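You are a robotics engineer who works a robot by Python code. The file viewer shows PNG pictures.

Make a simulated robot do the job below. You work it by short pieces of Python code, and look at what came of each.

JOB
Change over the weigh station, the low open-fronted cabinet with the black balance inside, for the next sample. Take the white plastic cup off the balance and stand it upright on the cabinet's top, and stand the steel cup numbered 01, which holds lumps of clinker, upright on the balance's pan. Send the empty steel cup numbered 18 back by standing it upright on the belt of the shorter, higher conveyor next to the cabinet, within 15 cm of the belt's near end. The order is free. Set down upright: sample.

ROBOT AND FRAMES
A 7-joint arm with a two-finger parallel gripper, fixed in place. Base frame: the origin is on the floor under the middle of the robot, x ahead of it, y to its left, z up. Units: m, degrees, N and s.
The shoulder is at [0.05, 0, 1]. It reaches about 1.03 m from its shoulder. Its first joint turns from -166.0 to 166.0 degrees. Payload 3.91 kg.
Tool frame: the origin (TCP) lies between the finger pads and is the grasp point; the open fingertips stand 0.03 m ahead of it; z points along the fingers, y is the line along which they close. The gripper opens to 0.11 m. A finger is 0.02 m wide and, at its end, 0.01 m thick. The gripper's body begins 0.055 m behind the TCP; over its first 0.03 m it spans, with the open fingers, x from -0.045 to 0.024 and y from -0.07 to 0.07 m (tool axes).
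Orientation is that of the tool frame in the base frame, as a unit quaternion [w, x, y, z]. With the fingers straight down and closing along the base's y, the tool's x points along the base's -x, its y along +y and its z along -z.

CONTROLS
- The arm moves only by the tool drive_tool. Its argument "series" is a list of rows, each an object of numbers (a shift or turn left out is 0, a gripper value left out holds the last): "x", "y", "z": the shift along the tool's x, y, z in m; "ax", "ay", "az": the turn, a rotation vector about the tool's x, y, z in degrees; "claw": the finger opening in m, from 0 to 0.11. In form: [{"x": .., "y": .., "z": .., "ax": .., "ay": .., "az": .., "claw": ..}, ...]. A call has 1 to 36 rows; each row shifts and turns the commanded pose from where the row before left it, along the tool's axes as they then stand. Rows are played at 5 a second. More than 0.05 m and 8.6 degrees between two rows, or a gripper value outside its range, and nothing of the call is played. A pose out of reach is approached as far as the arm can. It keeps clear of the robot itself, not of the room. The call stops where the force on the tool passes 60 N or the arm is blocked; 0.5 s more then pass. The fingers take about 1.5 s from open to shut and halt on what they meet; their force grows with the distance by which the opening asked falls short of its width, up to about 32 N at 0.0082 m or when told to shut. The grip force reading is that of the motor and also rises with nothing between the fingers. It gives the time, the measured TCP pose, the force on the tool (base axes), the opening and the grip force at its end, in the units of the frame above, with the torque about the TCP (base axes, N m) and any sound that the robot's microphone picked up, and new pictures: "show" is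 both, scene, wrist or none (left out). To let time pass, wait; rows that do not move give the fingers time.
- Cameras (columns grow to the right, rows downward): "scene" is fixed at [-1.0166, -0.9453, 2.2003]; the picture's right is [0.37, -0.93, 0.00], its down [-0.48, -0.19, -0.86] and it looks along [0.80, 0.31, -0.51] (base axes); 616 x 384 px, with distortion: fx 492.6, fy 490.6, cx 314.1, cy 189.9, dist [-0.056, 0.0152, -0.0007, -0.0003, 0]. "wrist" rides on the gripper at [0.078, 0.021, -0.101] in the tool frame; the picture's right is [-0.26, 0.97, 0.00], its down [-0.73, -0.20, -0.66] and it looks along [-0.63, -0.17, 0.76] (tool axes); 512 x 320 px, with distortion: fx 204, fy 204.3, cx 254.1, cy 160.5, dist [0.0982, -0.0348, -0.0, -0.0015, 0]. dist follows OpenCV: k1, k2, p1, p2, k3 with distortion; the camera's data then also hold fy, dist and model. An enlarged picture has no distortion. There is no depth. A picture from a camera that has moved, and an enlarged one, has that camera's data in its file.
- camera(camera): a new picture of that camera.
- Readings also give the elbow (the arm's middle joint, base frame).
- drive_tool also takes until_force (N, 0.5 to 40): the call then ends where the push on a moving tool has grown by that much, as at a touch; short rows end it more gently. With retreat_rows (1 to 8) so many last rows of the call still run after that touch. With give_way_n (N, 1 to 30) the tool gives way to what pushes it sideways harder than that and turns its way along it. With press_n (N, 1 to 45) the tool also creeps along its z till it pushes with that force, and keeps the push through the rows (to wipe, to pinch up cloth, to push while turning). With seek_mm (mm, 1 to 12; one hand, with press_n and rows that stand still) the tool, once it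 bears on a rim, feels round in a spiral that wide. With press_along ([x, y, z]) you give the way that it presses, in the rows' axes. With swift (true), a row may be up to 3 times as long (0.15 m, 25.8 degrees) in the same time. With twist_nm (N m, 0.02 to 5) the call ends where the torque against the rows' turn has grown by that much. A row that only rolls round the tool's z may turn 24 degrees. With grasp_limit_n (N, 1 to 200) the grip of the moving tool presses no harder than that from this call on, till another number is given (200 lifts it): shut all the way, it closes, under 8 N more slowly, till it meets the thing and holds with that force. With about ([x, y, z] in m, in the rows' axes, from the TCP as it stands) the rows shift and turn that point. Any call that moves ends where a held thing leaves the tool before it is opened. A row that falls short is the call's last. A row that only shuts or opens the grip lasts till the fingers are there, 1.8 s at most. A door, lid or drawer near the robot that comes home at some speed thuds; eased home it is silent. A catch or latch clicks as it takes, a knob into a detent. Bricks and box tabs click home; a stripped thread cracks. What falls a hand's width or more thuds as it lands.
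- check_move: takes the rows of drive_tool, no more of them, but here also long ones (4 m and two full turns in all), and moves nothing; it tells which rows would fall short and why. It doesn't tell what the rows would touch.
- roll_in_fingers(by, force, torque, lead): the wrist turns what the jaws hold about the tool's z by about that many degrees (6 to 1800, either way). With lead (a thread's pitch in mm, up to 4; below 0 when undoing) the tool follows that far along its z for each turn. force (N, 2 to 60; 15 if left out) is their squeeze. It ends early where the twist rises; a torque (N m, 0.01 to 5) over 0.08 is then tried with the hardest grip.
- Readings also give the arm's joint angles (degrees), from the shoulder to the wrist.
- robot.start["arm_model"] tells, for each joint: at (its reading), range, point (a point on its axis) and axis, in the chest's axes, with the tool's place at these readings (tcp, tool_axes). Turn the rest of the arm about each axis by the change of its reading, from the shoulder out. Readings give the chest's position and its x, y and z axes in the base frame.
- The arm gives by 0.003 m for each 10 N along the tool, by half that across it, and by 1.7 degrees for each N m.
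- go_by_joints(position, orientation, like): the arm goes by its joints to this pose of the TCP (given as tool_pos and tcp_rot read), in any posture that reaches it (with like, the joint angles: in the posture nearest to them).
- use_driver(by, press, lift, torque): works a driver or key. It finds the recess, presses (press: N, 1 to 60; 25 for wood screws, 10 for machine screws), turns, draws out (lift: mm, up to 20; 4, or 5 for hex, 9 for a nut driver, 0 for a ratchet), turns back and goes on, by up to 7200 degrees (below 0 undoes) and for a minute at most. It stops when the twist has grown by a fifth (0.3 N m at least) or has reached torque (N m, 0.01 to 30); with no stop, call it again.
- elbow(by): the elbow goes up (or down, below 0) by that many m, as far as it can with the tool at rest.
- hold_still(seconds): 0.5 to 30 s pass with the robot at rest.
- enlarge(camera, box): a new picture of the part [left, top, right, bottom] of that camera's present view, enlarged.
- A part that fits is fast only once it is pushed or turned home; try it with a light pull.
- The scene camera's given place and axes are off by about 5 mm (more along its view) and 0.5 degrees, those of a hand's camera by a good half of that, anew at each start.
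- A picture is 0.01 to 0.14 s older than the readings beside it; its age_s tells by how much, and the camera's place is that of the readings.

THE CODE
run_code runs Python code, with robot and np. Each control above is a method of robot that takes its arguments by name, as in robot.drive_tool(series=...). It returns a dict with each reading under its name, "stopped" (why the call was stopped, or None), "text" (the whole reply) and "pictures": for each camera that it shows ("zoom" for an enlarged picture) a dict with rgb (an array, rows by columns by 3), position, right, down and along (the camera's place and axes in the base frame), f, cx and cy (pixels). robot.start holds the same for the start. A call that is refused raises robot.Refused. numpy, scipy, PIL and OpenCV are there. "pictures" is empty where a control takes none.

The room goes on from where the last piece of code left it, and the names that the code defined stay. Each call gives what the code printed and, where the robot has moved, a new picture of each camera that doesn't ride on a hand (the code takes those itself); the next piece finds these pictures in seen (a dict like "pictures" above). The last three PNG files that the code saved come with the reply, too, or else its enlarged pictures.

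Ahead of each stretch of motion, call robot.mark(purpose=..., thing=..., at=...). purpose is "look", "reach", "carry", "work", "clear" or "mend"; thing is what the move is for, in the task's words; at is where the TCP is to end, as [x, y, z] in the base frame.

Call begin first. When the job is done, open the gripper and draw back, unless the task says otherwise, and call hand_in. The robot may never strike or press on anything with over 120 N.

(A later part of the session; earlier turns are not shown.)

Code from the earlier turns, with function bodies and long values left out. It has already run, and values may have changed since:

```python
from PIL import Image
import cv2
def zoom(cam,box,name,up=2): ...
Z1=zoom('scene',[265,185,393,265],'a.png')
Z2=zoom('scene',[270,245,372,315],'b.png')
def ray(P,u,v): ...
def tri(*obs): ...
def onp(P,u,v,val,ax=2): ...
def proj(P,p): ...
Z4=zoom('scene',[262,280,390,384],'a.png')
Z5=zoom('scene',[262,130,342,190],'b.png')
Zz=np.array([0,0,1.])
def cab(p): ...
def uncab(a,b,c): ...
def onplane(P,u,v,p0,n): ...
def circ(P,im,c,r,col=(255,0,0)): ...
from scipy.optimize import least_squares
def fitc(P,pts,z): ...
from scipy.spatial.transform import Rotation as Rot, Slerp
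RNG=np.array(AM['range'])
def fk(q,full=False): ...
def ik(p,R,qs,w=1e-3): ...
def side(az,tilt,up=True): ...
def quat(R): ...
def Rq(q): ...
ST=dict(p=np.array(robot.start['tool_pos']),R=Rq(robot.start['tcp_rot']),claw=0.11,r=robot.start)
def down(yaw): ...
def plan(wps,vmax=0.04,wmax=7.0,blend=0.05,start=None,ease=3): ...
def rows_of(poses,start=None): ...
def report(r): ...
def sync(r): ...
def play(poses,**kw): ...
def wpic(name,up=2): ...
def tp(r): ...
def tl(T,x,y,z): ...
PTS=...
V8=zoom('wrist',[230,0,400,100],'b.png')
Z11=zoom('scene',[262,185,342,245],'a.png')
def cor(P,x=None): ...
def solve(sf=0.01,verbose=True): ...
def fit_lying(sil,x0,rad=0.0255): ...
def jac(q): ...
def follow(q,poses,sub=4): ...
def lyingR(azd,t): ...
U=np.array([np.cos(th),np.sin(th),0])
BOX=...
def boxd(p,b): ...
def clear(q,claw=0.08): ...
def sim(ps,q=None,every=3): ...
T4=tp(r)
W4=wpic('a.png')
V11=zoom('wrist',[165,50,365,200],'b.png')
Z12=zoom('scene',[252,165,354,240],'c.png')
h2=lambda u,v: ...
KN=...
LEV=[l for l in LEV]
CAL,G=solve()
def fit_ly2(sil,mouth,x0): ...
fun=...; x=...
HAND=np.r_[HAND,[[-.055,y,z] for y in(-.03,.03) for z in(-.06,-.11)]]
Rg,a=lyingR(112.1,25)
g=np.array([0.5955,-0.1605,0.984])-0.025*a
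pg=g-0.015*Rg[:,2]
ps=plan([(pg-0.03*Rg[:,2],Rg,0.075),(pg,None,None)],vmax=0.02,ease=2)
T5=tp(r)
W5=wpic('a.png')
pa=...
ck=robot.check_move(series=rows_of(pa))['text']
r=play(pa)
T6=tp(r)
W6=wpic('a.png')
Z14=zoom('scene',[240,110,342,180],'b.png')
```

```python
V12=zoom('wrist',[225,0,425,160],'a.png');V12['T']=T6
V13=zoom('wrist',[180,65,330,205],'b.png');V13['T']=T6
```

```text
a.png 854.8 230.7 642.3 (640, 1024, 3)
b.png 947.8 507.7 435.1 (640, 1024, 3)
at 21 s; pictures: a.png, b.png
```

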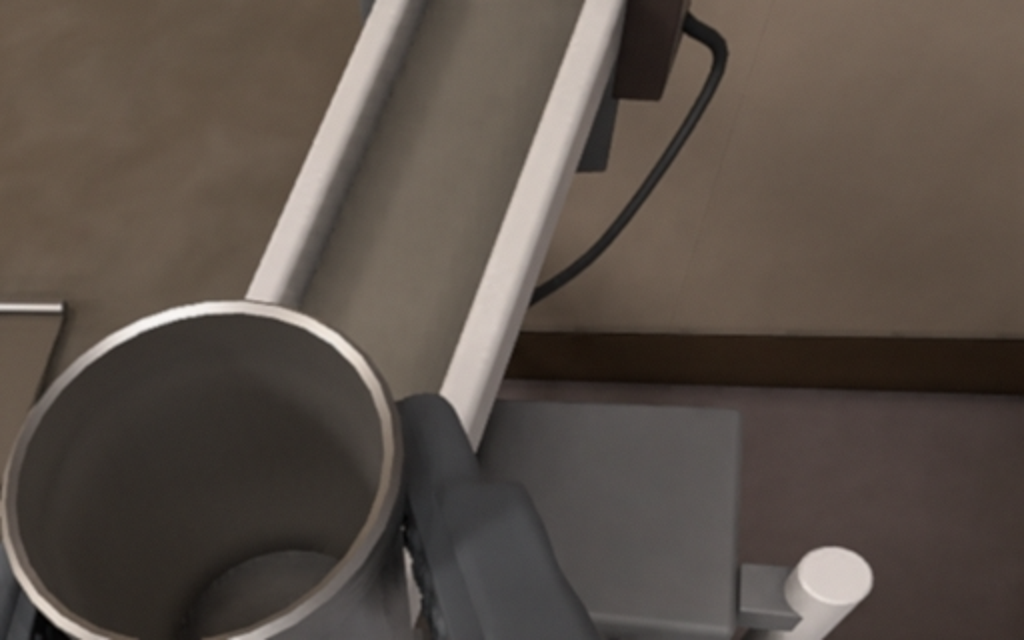

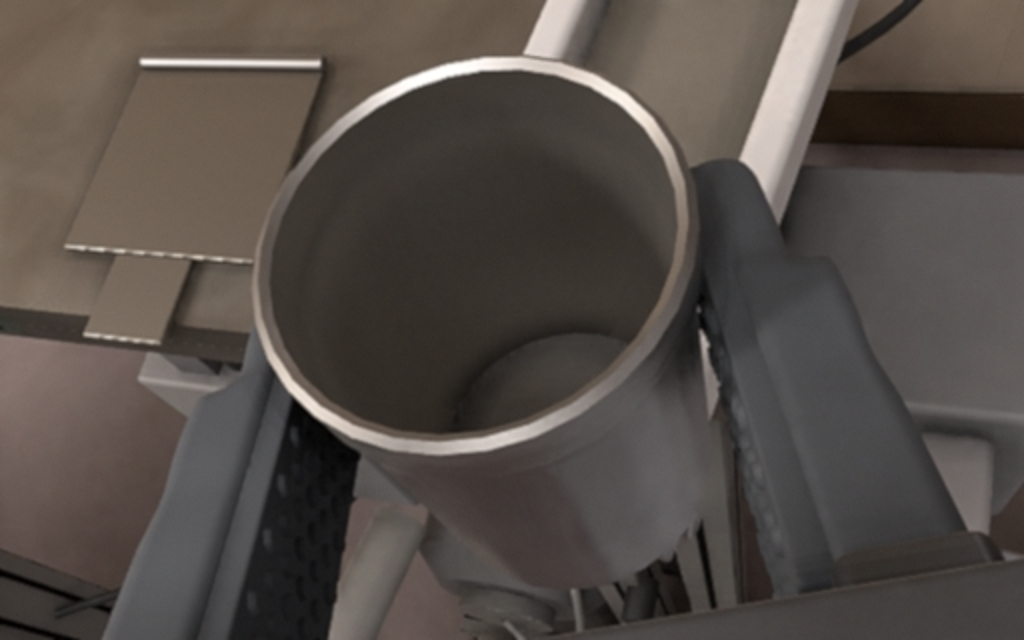

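```python
PTS['tube']=[(Z5,846,438),(V12,835,574)]
PTS['hinge']=[(Z5,168,179),(V13,322,63)]
PTS['tab']=[(Z14,151,499),(V13,161,343)]
PTS['sens']=[(Z5,847,130),(V12,659,99)]
CAL,G=solve(verbose=False);print({k:G[k] for k in('tube','hinge','tab','sens','FL','c01')})
def planeof(P,a,b):
    o,d1=ray(cor(P),*a);_,d2=ray(cor(P),*b);n=np.cross(d1,d2);return o,n/np.linalg.norm(n)
def line2(A,B,xs=(0.82,0.9,1.0)):
    (o1,n1),(o2,n2)=planeof(*A),planeof(*B)
    return np.array([np.linalg.solve(np.array([n1,n2,[1,0,0]]),[n1@o1,n2@o2,x]) for x in xs])
Lo=line2((V12,(376,0),(246,297)),(Z14,(371,467),(976,0)));Ri=line2((V12,(585,0),(440,392)),(Z14,(529,513),(900,213)))
print(Lo.round(4).tolist(),Ri.round(4).tolist())
zr=(Lo[1,2]+Ri[1,2])/2
for n,(u,v) in dict(Lo=(246,297),Lo2=(376,0),Li=(283,297),Li2=(410,0),Ri=(440,392),Ri2=(585,0),Ro=(478,392)).items():print(n,onp(cor(V12),u,v,zr).tolist())
for n,(u,v) in dict(Lo=(188,290),Li=(216,298),Ri=(373,343),Ro=(402,352)).items():print('end',n,onp(cor(Z5),u,v,zr).tolist())
e=onp(cor(Z5),402,352,zr);print('rail bottom',onplane(cor(Z5),403,411,e,np.array([1,-.1,0])))
pp=[(252,290),(300,160),(400,80),(510,55),(620,86),(698,200),(660,345),(560,425),(440,455),(330,430),(270,365)]
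def fit3(P,pp,c0,rad):
    def f(x):
        n=np.array([x[3],x[4],1]);n/=np.linalg.norm(n)
        return [np.linalg.norm(onplane(P,u,v,x[:3],n)-x[:3])-rad for u,v in pp]
    s=least_squares(f,[*c0,0,0],x_scale=.01);return s.x,np.abs(s.fun).max()
x,e_=fit3(cor(V13),pp,T6[0]+[.012,.005,.02],.0262);print('rim',x,e_,'rel',x[:3]-T6[0],T6[1].T@(x[:3]-T6[0]))
```

```text
cost 38.16667523268749 scene [-7.013  0.25  -3.919] [-0.059 -0.118 -0.376] wrist [-3.08  -1.231  6.645] [ 0.034 -0.441  0.366] f%,finger [-0.37   0.458] -2.2599937253630675
{'tube': array([ 0.922, -0.225,  1.099]), 'hinge': array([1.037, 0.111, 1.096]), 'tab': array([0.891, 0.142, 1.093]), 'sens': array([ 1.116, -0.153,  1.129]), 'FL': array([ 0.538, -0.177,  0.958]), 'c01': array([ 0.624, -0.498,  1.031,  0.026])}
[[0.82, 0.0132, 1.1516], [0.9, -0.0006, 1.1573], [1.0, -0.0178, 1.1645]] [[0.82, -0.0691, 1.1506], [0.9, -0.0828, 1.156], [1.0, -0.0998, 1.1628]]
Lo [0.9875, -0.0117, 1.1567]
Lo2 [1.1519, -0.0334, 1.1567]
Li [0.9875, -0.0264, 1.1567]
Li2 [1.1497, -0.0484, 1.1567]
Ri [0.9471, -0.0901, 1.1567]
Ri2 [1.1392, -0.1197, 1.1567]
Ro [0.9476, -0.1025, 1.1567]
end Lo [0.841, 0.0048, 1.1567]
end Li [0.8388, -0.0077, 1.1567]
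end Ri [0.8266, -0.0767, 1.1567]
end Ro [0.8239, -0.0894, 1.1567]
rail bottom [ 0.824 -0.089  1.132]
rim [ 0.813 -0.081  1.315 -0.011 -0.01 ] 0.00023181729169047954 rel [0.011 0.003 0.023] [0.026 0.001 0.001]
at 21 s; pictures: none, as the robot has not moved
```

```python
from scipy.ndimage import map_coordinates,gaussian_filter
def edge(P,a,b,sign,n=25,w=8):
    g=gaussian_filter(P['rgb'].astype(float).mean(2),1.0);a=np.array(a,float);b=np.array(b,float);d=(b-a)/np.linalg.norm(b-a);nr=np.array([-d[1],d[0]])
    if nr[0]<0:nr=-nr
    out=[];s=np.arange(-w,w+.01,.25)
    for t in np.linspace(0,1,n):
        p=a+t*(b-a);q=p+s[:,None]*nr;v=map_coordinates(g,[q[:,1],q[:,0]],order=1,mode='nearest');gr=np.gradient(v)*sign
        k=gr.argmax();ww=np.clip(gr-gr[k]*.5,0,None);out.append(p+nr*(ww@s/ww.sum()))
    out=np.array(out);c=out.mean(0);dd=np.linalg.svd(out-c)[2][0];res=(out-c)@np.array([-dd[1],dd[0]])
    return c+dd*((a-c)@dd),c+dd*((b-c)@dd),res.std().round(2)
Z15=zoom('scene',[290,70,392,140],'a.png')
E={}
E['wLo']=edge(V12,(373,6),(249,290),1);E['wRi']=edge(V12,(583,6),(444,382),1)
E['sLo']=edge(Z14,(380,461),(490,377),1);E['sLo2']=edge(Z14,(775,155),(965,8),1)
E['sRi']=edge(Z14,(545,500),(890,220),1);E['sRi2']=edge(Z14,(985,143),(1150,10),1)
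for k in E:print(k,E[k])
Lo=line2((V12,*E['wLo'][:2]),(Z14,E['sLo'][0],E['sLo2'][1]));Ri=line2((V12,*E['wRi'][:2]),(Z14,E['sRi'][0],E['sRi2'][1]))
print(Lo.round(4).tolist(),Ri.round(4).tolist())
for A,B in(((V12,*E['wLo'][:2]),(V12,*E['wRi'][:2])),((Z14,E['sLo'][0],E['sLo2'][1]),(Z14,E['sRi'][0],E['sRi2'][1]))):
    d=np.cross(planeof(*A)[1],planeof(*B)[1]);d/=d[0];print('vanishing dir',d)
```

```text
a.png 5361.8 321.7 1316.1 (770, 1232, 3)
wLo (array([372.717,   5.876]), array([247.996, 289.559]), np.float64(0.11))
wRi (array([582.761,   5.911]), array([443.347, 381.758]), np.float64(0.08))
sLo (array([378.502, 459.052]), array([488.2 , 374.66]), np.float64(0.08))
sLo2 (array([774.593, 154.471]), array([965.037,   8.048]), np.float64(0.09))
sRi (array([543.13 , 497.684]), array([888.892, 218.627]), np.float64(0.07))
sRi2 (array([984.054, 141.83 ]), array([1148.858,    8.588]), np.float64(0.07))
[[0.82, 0.0135, 1.1524], [0.9, -0.0004, 1.1581], [1.0, -0.0178, 1.1652]] [[0.82, -0.0694, 1.1526], [0.9, -0.0831, 1.1582], [1.0, -0.1002, 1.1651]]
vanishing dir [ 1.    -0.171  0.066]
vanishing dir [ 1.    -0.175  0.073]
at 21 s; pictures: a.png
```

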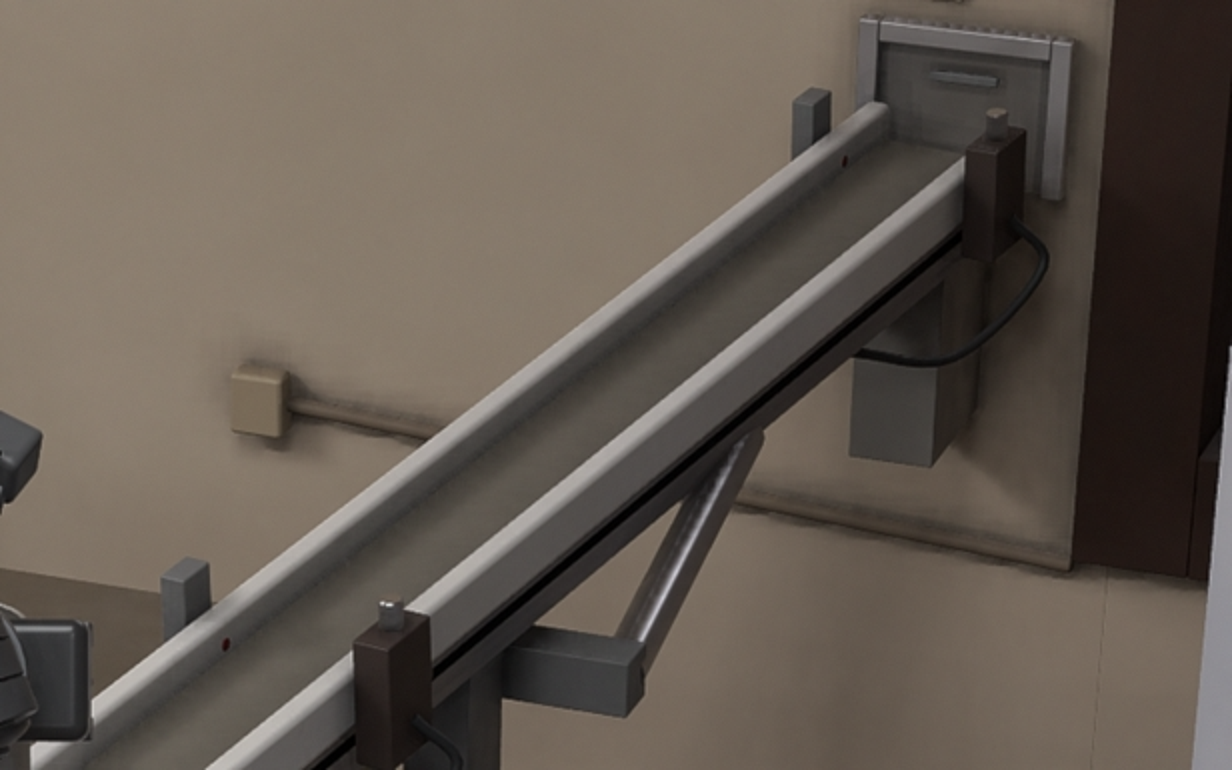

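```python
bd=np.array([1,-.172,.07]);bd/=np.linalg.norm(bd);bl=np.cross(Zz,bd);bl/=np.linalg.norm(bl);bn=np.cross(bd,bl)
mid=np.array([0.9,-0.048,1.1585])
def belt(p): p=np.array(p)-mid;return np.array([p@bd,p@bl,p@bn]).round(4)
print('ends',belt(onplane(cor(Z5),188,292,mid,bn)),belt(onplane(cor(Z5),216,298,mid,bn)),belt(onplane(cor(Z5),373,345,mid,bn)),belt(onplane(cor(Z5),402,352,mid,bn)))
print('rail bottom',belt(onplane(cor(Z5),403,411,mid-bl*.047,bl)),'bolt',belt(onplane(cor(Z5),422,431,mid-bl*.045,bl)),'belt edge',[belt(onplane(cor(Z5),u,v,mid-bl*.032,bl)) for u,v in[(354,430),(372,368),(372,483)]])
print('left junction',belt(onplane(cor(V12),298,305,mid+bl*.0345,bl)),belt(onplane(cor(Z5),226,345,mid+bl*.0345,bl)))
Rb=Rot.from_rotvec(np.cross(Zz,bn)).as_matrix()@side(15,25.5)
cupb=np.array([-0.040,0.001,0.032])
spot=mid+0.012*bd-0.025*bn;pp_=spot-Rb@cupb;print('spot',spot,'tcp',pp_)
robot.mark(purpose='carry',thing='steel cup 18',at=[float(x) for x in pp_])
ps=plan([(pp_+[-.01,0,.075],Rb,None),(pp_+bn*0.042,None,None)],vmax=0.03);sim(ps)
ck=robot.check_move(series=rows_of(ps+[(pp_,Rb,0)]))['text'];print(len(ps),ck)
assert 'every row' in ck
r=play(ps)
T7=tp(r);W7=wpic('a.png');W7['T']=T7
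Z16=zoom('scene',[255,125,335,175],'b.png')
V14=zoom('wrist',[150,30,390,210],'c.png');V14['T']=T7
```

```text
ends [-0.064  0.044 -0.   ] [-0.063  0.032 -0.   ] [-0.065 -0.039 -0.   ] [-0.064 -0.051  0.   ]
rail bottom [-0.061 -0.047 -0.028] bolt [-0.047 -0.045 -0.044] belt edge [array([-0.072, -0.032, -0.034]), array([-0.057, -0.032, -0.015]), array([-0.063, -0.032, -0.062])]
left junction [ 0.088  0.035 -0.019] [-0.057  0.035 -0.024]
spot [ 0.913 -0.05   1.134] tcp [ 0.899 -0.052  1.183]
0 [ 0.805 -0.083  1.293] [  4.  23. -15.  73.  63.  42. 113.] dq 1.0 err 0.0 [(0.091, 'finger', 'conv'), (0.094, 'hand', 'conv')]
3 [ 0.859 -0.063  1.271] [  2.  29. -14.  67.  63.  35. 114.] dq 3.0 err 0.0 [(0.063, 'hand', 'conv'), (0.069, 'finger', 'conv')]
6 [ 0.895 -0.051  1.23 ] [  1.  34. -12.  65.  66.  29. 112.] dq 2.0 err 0.0 [(0.021, 'hand', 'conv'), (0.029, 'finger', 'conv')]
7 [ 0.896 -0.051  1.225] [  2.  34. -12.  65.  67.  29. 111.] dq 1.0 err 0.0 [(0.016, 'hand', 'conv'), (0.024, 'finger', 'conv')]
8 every row is in reach
t 23.5 stopped None pos [0.8975, -0.0522, 1.2223] cmd-meas [-1.733  0.894  2.99 ] rot err 0.38
  F [-0.3, 0.3, -2.8] T [0.02, 0.0, 0.0] open 0.0499 grip 31.6 q [1.8, 34.7, -11.7, 64.7, 66.1, 29.1, 111.5] elbow [-0.188  0.317  1.322]
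   ["joints allow a turn about the tool's z of: [60.0, -360.0]"]
b.png 7539.0 908.9 999.1 (770, 1232, 3)
c.png 744.6 457.5 460.9 (640, 1024, 3)
at 23 s; pictures: scene, a.png, b.png, c.png
```

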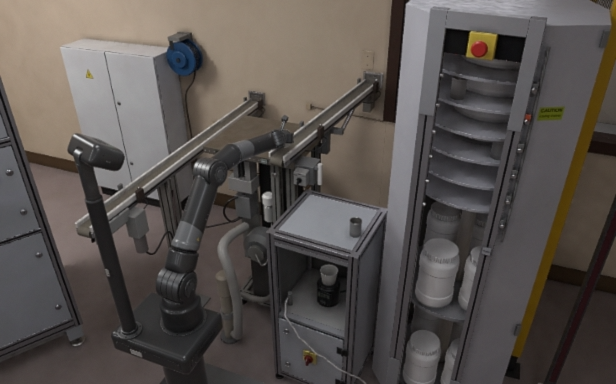

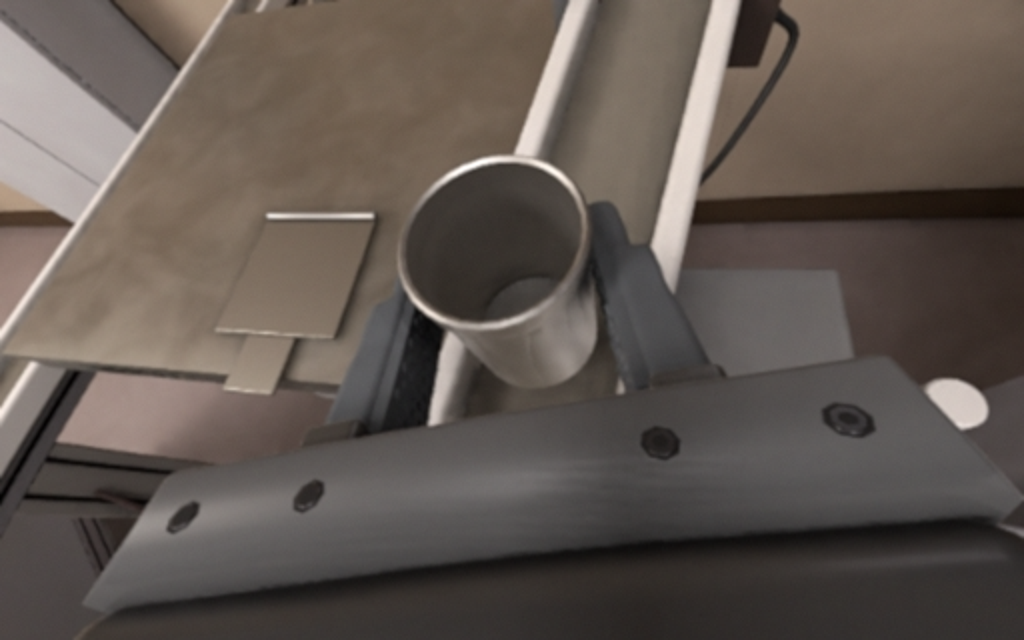

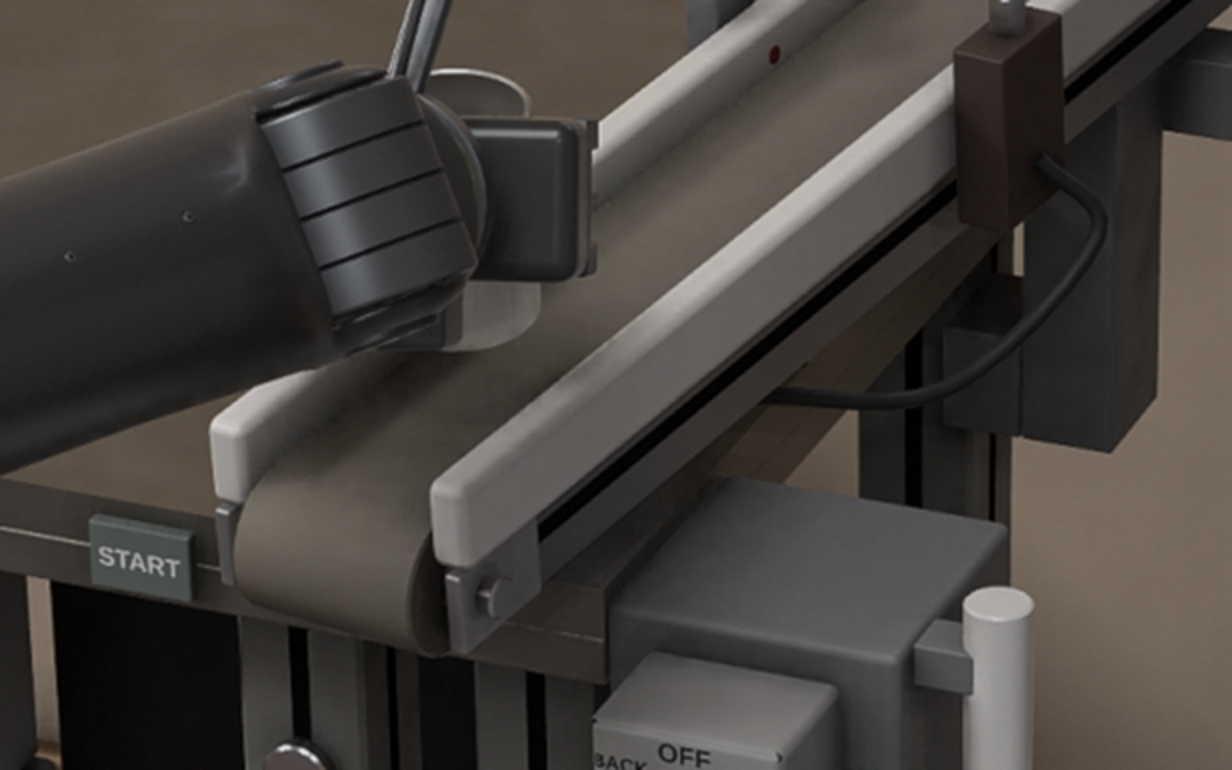

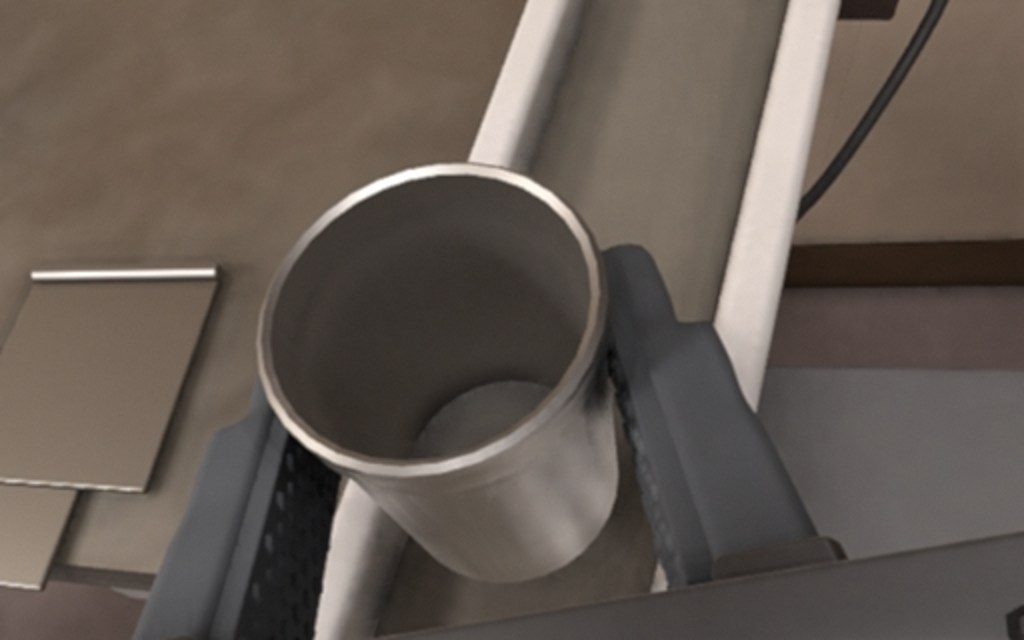

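```python
a1=edge(V14,(524,6),(471,152),1);a2=edge(V14,(787,6),(717,312),1);print(a1,a2)
for n,p in dict(Lo=a1[0],Lo2=a1[1],Ri=a2[0],Ri2=a2[1],Ri3=(655,585),Lo3=(316,630)).items():print(n,belt(onplane(cor(V14),*p,mid,bn)))
print('cup bottom',belt(tl(T7,*cupb)))
im=V14['rgb'].copy();c=tl(T7,*cupb)
for t in np.linspace(0,2*np.pi,60):
    u,v=proj(cor(V14),c+.025*(np.cos(t)*bd+np.sin(t)*bl));cv2.circle(im,(int(u),int(v)),2,(255,0,0),-1)
Image.fromarray(im).save('a.png')
im=Z16['rgb'].copy()
for t in np.linspace(0,2*np.pi,60):
    u,v=proj(cor(Z16),c+.025*(np.cos(t)*bd+np.sin(t)*bl));cv2.circle(im,(int(u),int(v)),2,(255,0,0),-1)
Image.fromarray(im).save('b.png')
```

```text
(array([524.986,   6.369]), array([470.58 , 151.843]), np.float64(0.08)) (array([787.81 ,   6.189]), array([716.348, 311.847]), np.float64(0.13))
Lo [ 0.177  0.046 -0.   ]
Lo2 [0.117 0.046 0.   ]
Ri [ 0.177 -0.035 -0.   ]
Ri2 [ 0.072 -0.035 -0.   ]
Ri3 [ 0.    -0.035 -0.   ]
Lo3 [-0.031  0.04  -0.   ]
cup bottom [ 0.013 -0.001  0.014]
at 23 s; pictures: a.png, b.png
```

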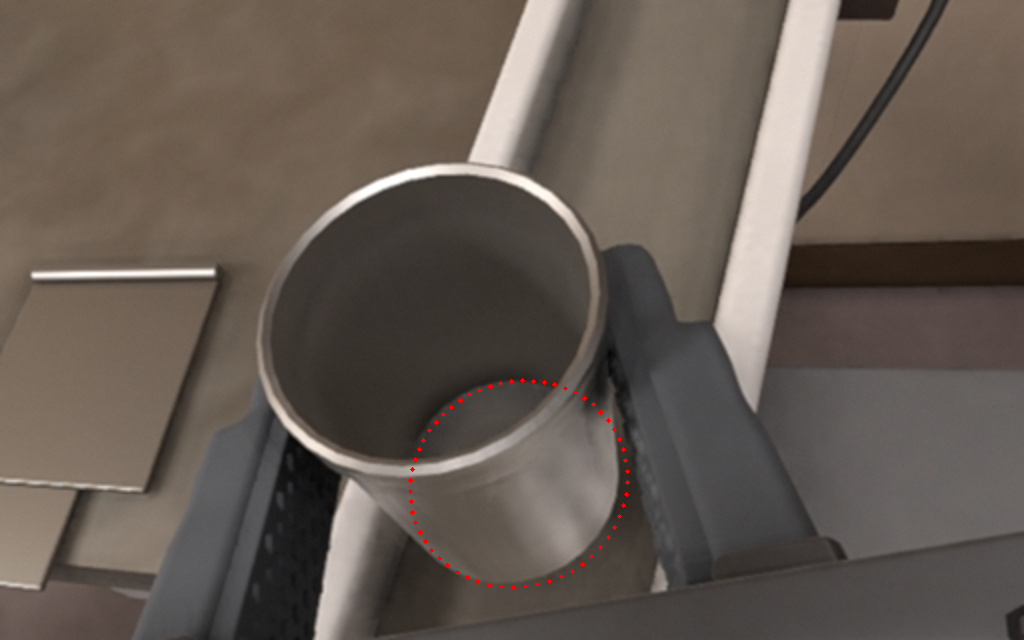

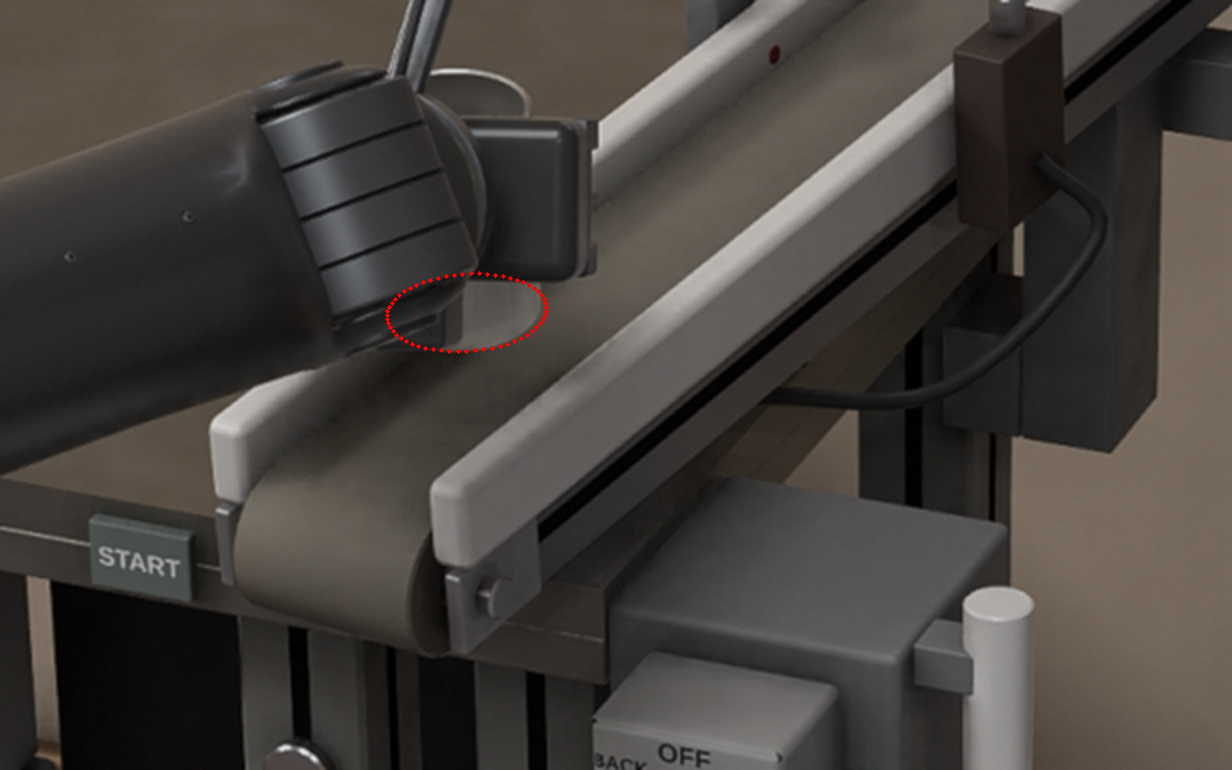

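```python
p0_=ST['p'].copy()
ps=[(p0_-bn*d,ST['R'],0.0) for d in (0.01,0.02,0.026,0.029,0.032,0.034,0.036,0.038,0.040,0.042,0.044,0.046)]
r=play(ps,until_force=3)
T8=tp(r);print('cup bottom',belt(tl(T8,*cupb)))
W8=wpic('a.png');W8['T']=T8
Z17=zoom('scene',[255,125,335,175],'b.png')
```

```text
t 25.8 stopped stopped in row 7: the force on the tool changed by as much as was asked; the commanded pose now lies on the row's line, as far along as the tool got pos [0.8985, -0.0528, 1.1932] cmd-meas [  0.387   0.957 -13.801] rot err 0.43
  F [-1.1, -0.5, -1.9] T [-0.05, 0.01, 0.0] open 0.0501 grip 31.7 q [3.6, 35.3, -8.4, 67.7, 70.0, 26.5, 105.3] elbow [-0.181  0.311  1.321]
   ["joints allow a turn about the tool's z of: [70.0, -360.0]", "stopped in row 7: the force on the tool changed by as much as was asked; the commanded pose now lies on the row's line, as far along as the tool got"]
cup bottom [ 0.012 -0.001 -0.015]
b.png 7539.0 908.9 999.1 (770, 1232, 3)
at 26 s; pictures: scene, a.png, b.png
```

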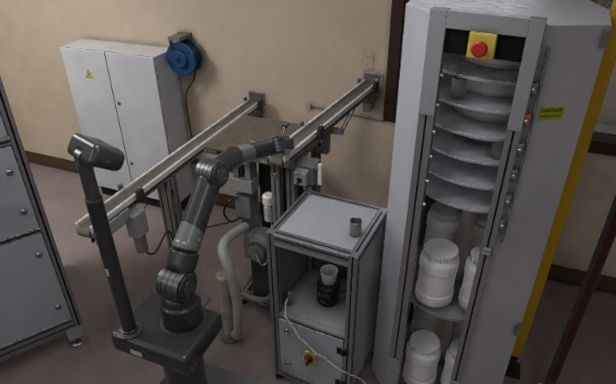

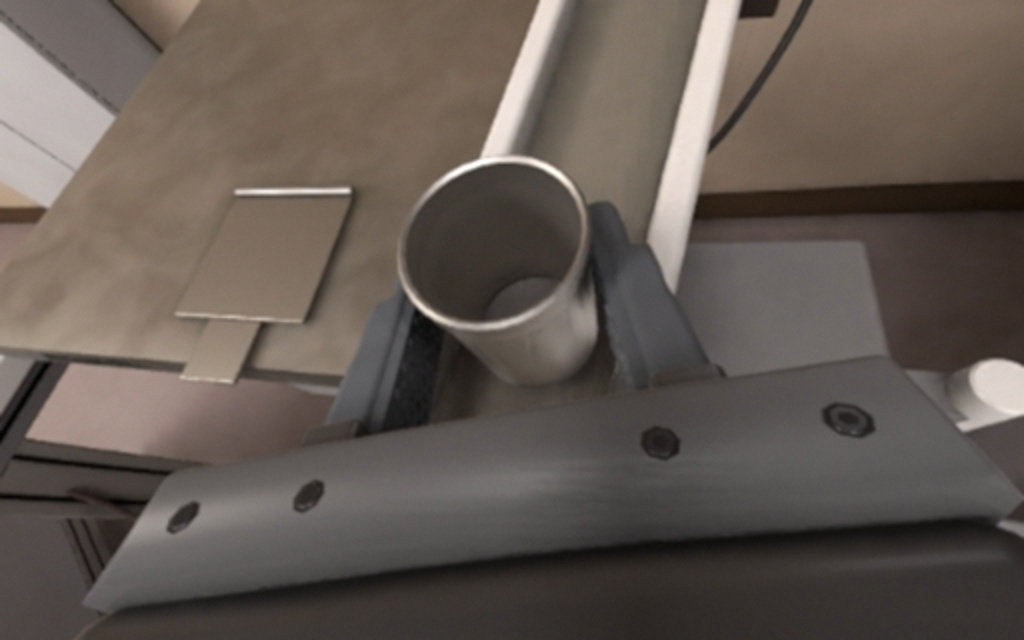

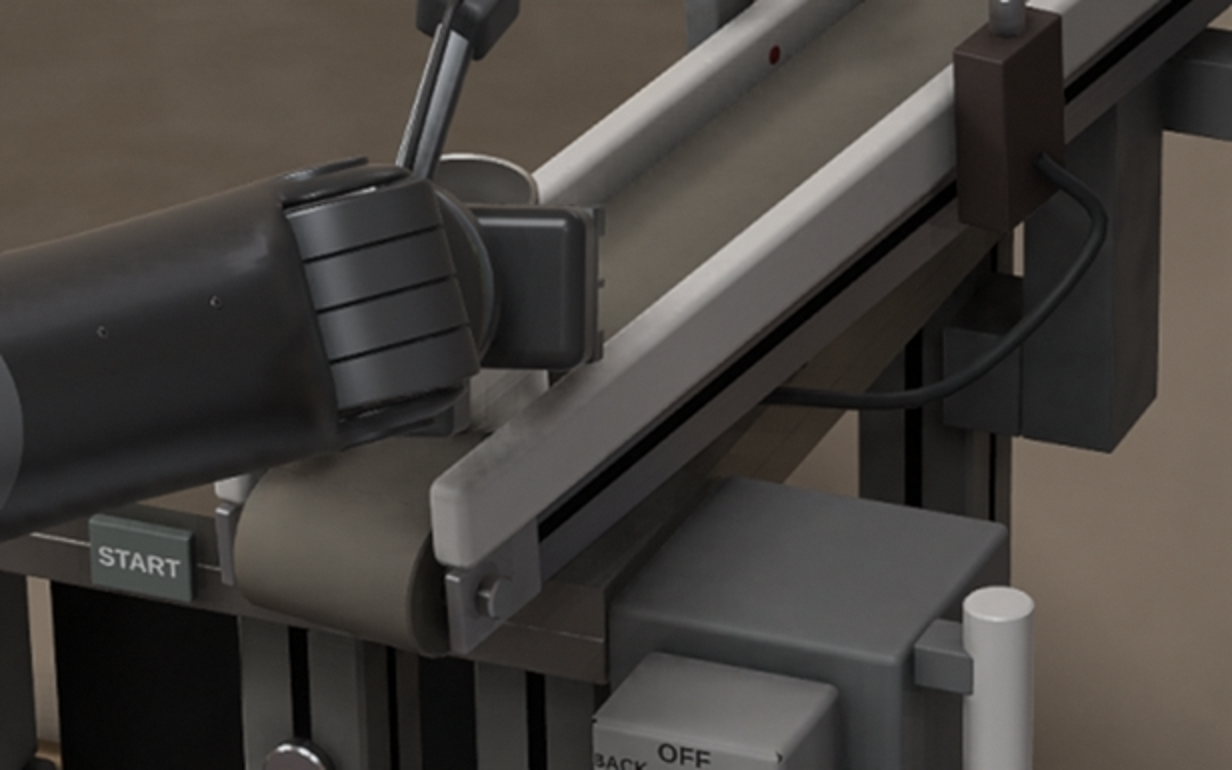

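```python
r=robot.hold_still(seconds=0.6);print(r['text'])
```

```text
clock: 26.4
tool_pos: [0.8986, -0.0526, 1.1934]
tcp_rot: [-0.061, 0.822, 0.116, 0.554]
contact_force: [0.8, -0.3, -1.6]
mean force: [0.27, 0.41, -1.67]
wrist_torque: [-0.01, 0.02, -0.04]
opening: 0.0501
grip_force: 31.4
joint angles: [3.6, 35.3, -8.4, 67.7, 70.1, 26.5, 105.3]
elbow: [0.3258, -0.023, 1.3208]
chest position: [0.0003, 0.0008, 1.0001]
chest axes: [[1.0, -0.0002, -0.0001], [0.0002, 1.0, 0.0], [0.0001, 0.0, 1.0]]
at 26 s; pictures: scene
```

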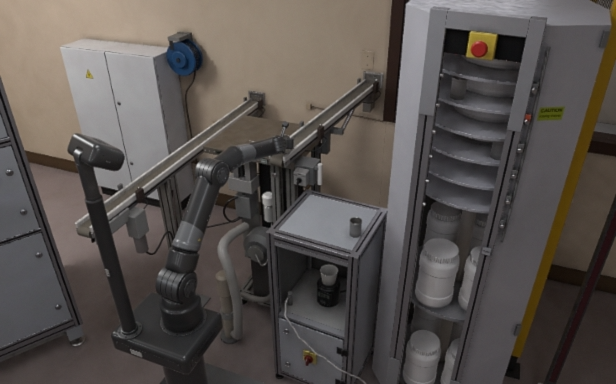

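```python
p0_=ST['p'].copy()
ps=[(p0_-bn*d,ST['R'],0.0) for d in np.arange(0.001,0.0101,0.001)]
r=play(ps,until_force=4)
T8=tp(r);print('cup bottom',belt(tl(T8,*cupb)))
W8=wpic('a.png');W8['T']=T8
```

```text
t 27.6 stopped stopped in row 4: the force on the tool changed by as much as was asked; the commanded pose now lies on the row's line, as far along as the tool got pos [0.8984, -0.0527, 1.1932] cmd-meas [ 0.778 -0.217 -9.976] rot err 0.15
  F [-0.4, 0.0, -1.9] T [-0.03, 0.05, 0.02] open 0.0501 grip 31.4 q [3.6, 35.3, -8.4, 67.7, 70.0, 26.5, 105.3] elbow [-0.181  0.311  1.321]
   ["joints allow a turn about the tool's z of: [70.0, -360.0]", "stopped in row 4: the force on the tool changed by as much as was asked; the commanded pose now lies on the row's line, as far along as the tool got"]
cup bottom [ 0.012 -0.001 -0.015]
at 28 s; pictures: scene, a.png
```

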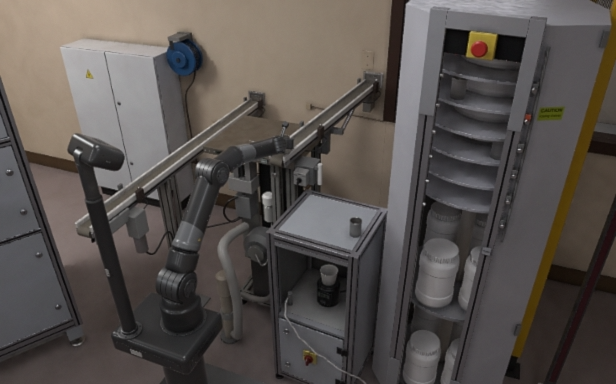

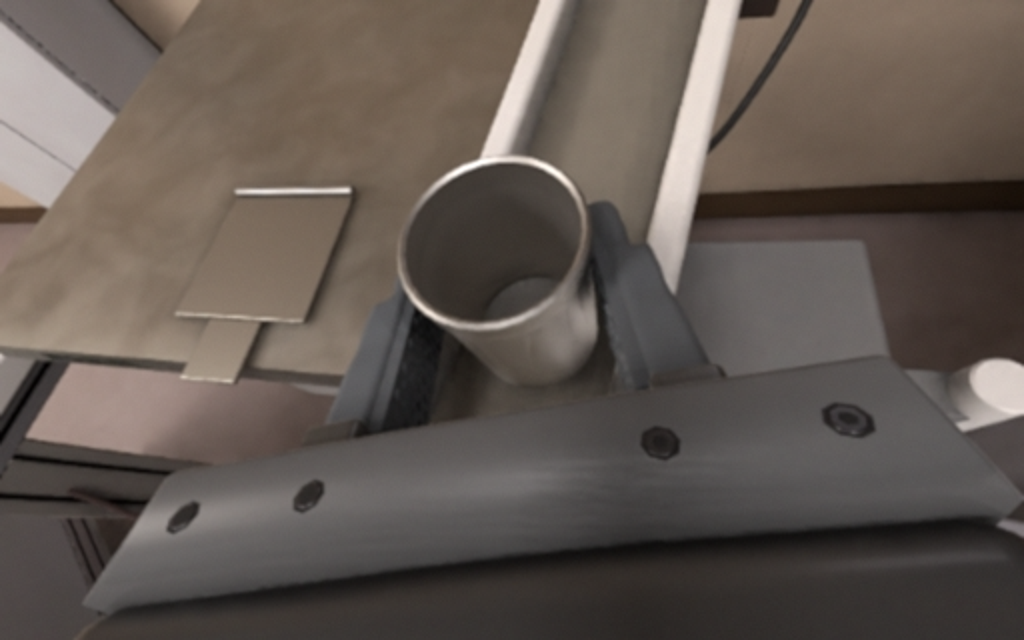

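```python
zt=G['FL'][2]
fl=onp(cor(Z1),88,474,zt);fr=onp(cor(Z1),800,680,zt);O=(fl+fr)/2;O[2]=0;print(O)
zs=cab(onplane(cor(Z4),749,419,O,U))[2];print('shelf',zs,'lintel',cab(onplane(cor(Z2),906,240,O,U)))
c,r_=fitc(cor(Z2),[(583,635),(620,665),(660,680),(697,684),(740,679),(780,664),(812,635)],zs);print('bal',c,cab(c),r_);cb=c
for z in (0.60,):
    c,r_=fitc(cor(Z2),[(586,402),(600,441),(640,468),(697,478),(760,466),(797,438),(811,402)],z);print('pan',c,cab(c),r_)
for z in (0.672,):
    c,r_=fitc(cor(Z2),[(603,275),(630,232),(702,212),(772,231),(801,277),(770,322),(702,339),(633,319)],z);print('rim',c,cab(c),r_)
BOX.update(top=([0,-.21,zt-.06],[.40,.21,zt]),L=([0,.167,0],[.40,.21,zt]),R=([0,-.21,0],[.40,-.167,zt]),low=([-.01,-.21,0],[.4,.21,zs]),conv=([.31,.28,1.09],[1.5,.38,1.16]),stand=([.30,.15,0],[.9,.7,1.10]),bal=([.125,-.06,0],[.255,.055,.60]))
def route(az,t,vv=0.0,zmid=1.02,azm=None):
    R=side(az,t);g=np.array([cb[0],cb[1],0.65]);p=g-0.01*R[:,2];h=np.array([np.cos(np.radians(az)),np.sin(np.radians(az)),0])
    Rm=side(az if azm is None else azm,t)
    P0=ST['p'];out=p-h*0.255+[0,0,.03]
    A=plan([(P0-0.06*ST['R'][:,2]+[0,0,.02],None,.09),([0.62,-0.17,1.19],None,.11),(np.array([out[0]-.02,out[1]+vv,zmid]),Rm,None),(out+[0,0,.06],R,None),(p-h*0.12+[0,0,.012],None,None)],blend=.1,start=(ST['p'],ST['R'],.075))
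    B=plan([(p,None,None)],start=A[-1]);return A,B
for az in(10,-4,-15):
  for t in (12,20):
    A,B=route(az,t);qq=follow(ST['r']['joint angles'],A+B)
    print(az,t,len(A),qq[-1].round(0),cab(fk(qq[-1],True)[2][3]),clear(qq[-1])[:3],'j4max',qq[:,3].max().round(0),'j5',qq[:,4].max().round(0),'dq',np.abs(np.diff(qq,axis=0)).max().round(0))
```

```text
[ 0.487 -0.345  0.   ]
shelf 0.488 lintel [ 0.    -0.17   0.899]
bal [ 0.682 -0.364  0.488] [ 0.196 -0.006  0.488] 0.058640347134546675
pan [ 0.683 -0.363  0.6  ] [ 0.197 -0.004  0.6  ] 0.04995033137692445
rim [ 0.684 -0.364  0.672] [ 0.198 -0.005  0.672] 0.04266984435124741
10 12 31 [ 40.  77.  -5.  85. 125.  70.  18.] [-0.123  0.067  1.059] [(0.01, 'fore', 'top'), (0.011, 'hand', 'bal'), (0.021, 'fore0', 'top')] j4max 124.0 j5 125.0 dq 7.0
10 20 31 [ 38.  73.  -6.  87. 122.  63.  22.] [-0.12   0.078  1.083] [(-0.002, 'fore', 'top'), (0.019, 'fore0', 'top'), (0.023, 'hand', 'bal')] j4max 123.0 j5 122.0 dq 7.0
-4 12 30 [ 36.  75.  -4.  92. 144.  69.  12.] [-0.11   0.091  1.073] [(0.004, 'fore', 'top'), (0.012, 'fore0', 'top'), (0.014, 'hand', 'bal')] j4max 138.0 j5 144.0 dq 7.0
-4 20 30 [ 34.  71.  -6.  93. 142.  61.  15.] [-0.107  0.104  1.097] [(-0.006, 'fore', 'top'), (0.014, 'fore0', 'top'), (0.026, 'hand', 'bal')] j4max 138.0 j5 142.0 dq 7.0
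-15 12 30 [ 32.  74.  -4.  95. 160.  69.   8.] [-0.096  0.116  1.079] [(-0.006, 'fore', 'top'), (0.001, 'fore0', 'top'), (0.011, 'hand', 'bal')] j4max 147.0 j5 160.0 dq 8.0
-15 20 30 [ 30.  71.  -7.  97. 159.  60.  11.] [-0.095  0.129  1.103] [(-0.015, 'fore', 'top'), (0.006, 'fore0', 'top'), (0.023, 'hand', 'bal')] j4max 147.0 j5 159.0 dq 8.0
at 28 s; pictures: none, as the robot has not moved
```

```python
print('pred',follow([1.8,34.7,-11.7,64.7,66.1,29.1,111.5],[(*T8,0)])[-1],'real',ST['r']['joint angles'])
def ik3(p,R,j3,qs):
    def f(q):
        a,b=fk(q);return np.r_[(a-p)*10,Rot.from_matrix(b@R.T).as_rotvec()*3,np.radians(q[2]-j3)]
    s=least_squares(f,np.clip(qs,RNG[:,0]+.1,RNG[:,1]-.1),bounds=(RNG[:,0],RNG[:,1]));return s.x,np.linalg.norm(s.fun)
for az,t in((-4,15),(-4,20),(5,18),(-15,18)):
    R=side(az,t);p=np.array([cb[0],cb[1],0.65])-0.01*R[:,2];q=np.array([36,75,-4,92,144,69,12.])
    for j3 in(0,15,25,35,45,60):
        q,e=ik3(p,R,j3,q);print(az,t,q.round(0),round(e,3),cab(fk(q,True)[2][3]),[c for c in clear(q) if c[1] not in('hand','finger')][:2])
```

```text
pred [  3.756  35.193  -8.296  67.95   70.464  26.52  104.792] real [3.6, 35.3, -8.4, 67.7, 70.0, 26.5, 105.3]
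-4 15 [ 40.  73.  -0.  92. 141.  64.   9.] 0.0 [-0.123  0.074  1.083] [(0.009, 'fore', 'top'), (0.023, 'fore0', 'top')]
-4 15 [ 52.  75.  15.  92. 135.  55.  -1.] 0.0 [-0.172  0.015  1.074] [(0.033, 'fore', 'top'), (0.054, 'wrist', 'bal')]
-4 15 [ 59.  78.  25.  92. 132.  49.  -9.] 0.0 [-0.208 -0.02   1.056] [(0.052, 'fore', 'top'), (0.054, 'wrist', 'bal')]
-4 15 [ 67.  82.  35.  92. 130.  43. -17.] 0.0 [-0.248 -0.049  1.028] [(0.054, 'wrist', 'bal'), (0.074, 'fore', 'top')]
-4 15 [ 74.  88.  45.  92. 128.  35. -27.] 0.0 [-0.29  -0.071  0.988] [(0.054, 'wrist', 'bal'), (0.097, 'fore', 'top')]
-4 15 [ 83. 100.  60.  92. 133.  22. -48.] 0.0 [-0.351 -0.082  0.907] [(0.054, 'wrist', 'bal'), (0.113, 'fore', 'R')]
-4 20 [ 39.  71.  -0.  93. 140.  58.  11.] 0.0 [-0.125  0.078  1.098] [(0.002, 'fore', 'top'), (0.026, 'fore0', 'top')]
-4 20 [ 51.  73.  15.  93. 136.  50.  -0.] 0.0 [-0.172  0.019  1.089] [(0.024, 'fore', 'top'), (0.058, 'fore0', 'top')]
-4 20 [ 59.  75.  25.  93. 134.  44.  -8.] 0.0 [-0.207 -0.015  1.072] [(0.041, 'fore', 'top'), (0.062, 'wrist', 'bal')]
-4 20 [ 66.  80.  35.  93. 133.  37. -18.] 0.0 [-0.245 -0.046  1.044] [(0.06, 'fore', 'top'), (0.062, 'wrist', 'bal')]
-4 20 [ 73.  86.  45.  93. 134.  30. -30.] 0.0 [-0.286 -0.07   1.005] [(0.062, 'wrist', 'bal'), (0.08, 'fore', 'top')]
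-4 20 [ 83.  98.  60.  93. 146.  20. -59.] 0.0 [-0.345 -0.084  0.925] [(0.062, 'wrist', 'bal'), (0.111, 'fore', 'top')]
5 18 [ 42.  73.  -0.  89. 127.  60.  15.] 0.0 [-0.134  0.061  1.085] [(0.008, 'fore', 'top'), (0.03, 'fore0', 'top')]
5 18 [ 53.  75.  15.  89. 120.  51.   7.] 0.0 [-0.181  0.007  1.075] [(0.031, 'fore', 'top'), (0.058, 'wrist', 'bal')]
5 18 [ 61.  77.  25.  89. 116.  44.   2.] 0.0 [-0.216 -0.025  1.059] [(0.049, 'fore', 'top'), (0.058, 'wrist', 'bal')]
5 18 [ 68.  81.  35.  89. 112.  36.  -3.] 0.0 [-0.254 -0.052  1.032] [(0.058, 'wrist', 'bal'), (0.068, 'fore', 'top')]
5 18 [ 75.  87.  45.  89. 108.  27.  -9.] 0.0 [-0.293 -0.073  0.996] [(0.058, 'wrist', 'bal'), (0.084, 'fore', 'R')]
5 18 [ 83.  98.  60.  89. 104.  13. -21.] 0.0 [-0.349 -0.085  0.921] [(0.058, 'wrist', 'bal'), (0.084, 'fore', 'R')]
-15 18 [ 36.  71.   0.  96. 157.  60.   5.] 0.0 [-0.111  0.099  1.099] [(-0.004, 'fore', 'top'), (0.015, 'fore0', 'top')]
-15 18 [ 48.  73.  15.  96. 154.  55.  -8.] 0.0 [-0.157  0.035  1.089] [(0.018, 'fore', 'top'), (0.045, 'fore0', 'top')]
-15 18 [ 56.  76.  25.  96. 152.  51. -18.] 0.0 [-0.192 -0.003  1.071] [(0.036, 'fore', 'top'), (0.058, 'wrist', 'bal')]
-15 18 [ 64.  80.  35.  96. 151.  47. -29.] 0.0 [-0.231 -0.037  1.042] [(0.057, 'fore', 'top'), (0.058, 'wrist', 'bal')]
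-15 18 [ 71.  86.  45.  96. 152.  42. -41.] 0.0 [-0.273 -0.064  1.   ] [(0.058, 'wrist', 'bal'), (0.081, 'fore', 'top')]
-15 18 [ 81.  99.  60.  96. 157.  35. -66.] 0.0 [-0.336 -0.08   0.914] [(0.058, 'wrist', 'bal'), (0.091, 'fore', 'L')]
at 28 s; pictures: none, as the robot has not moved
```

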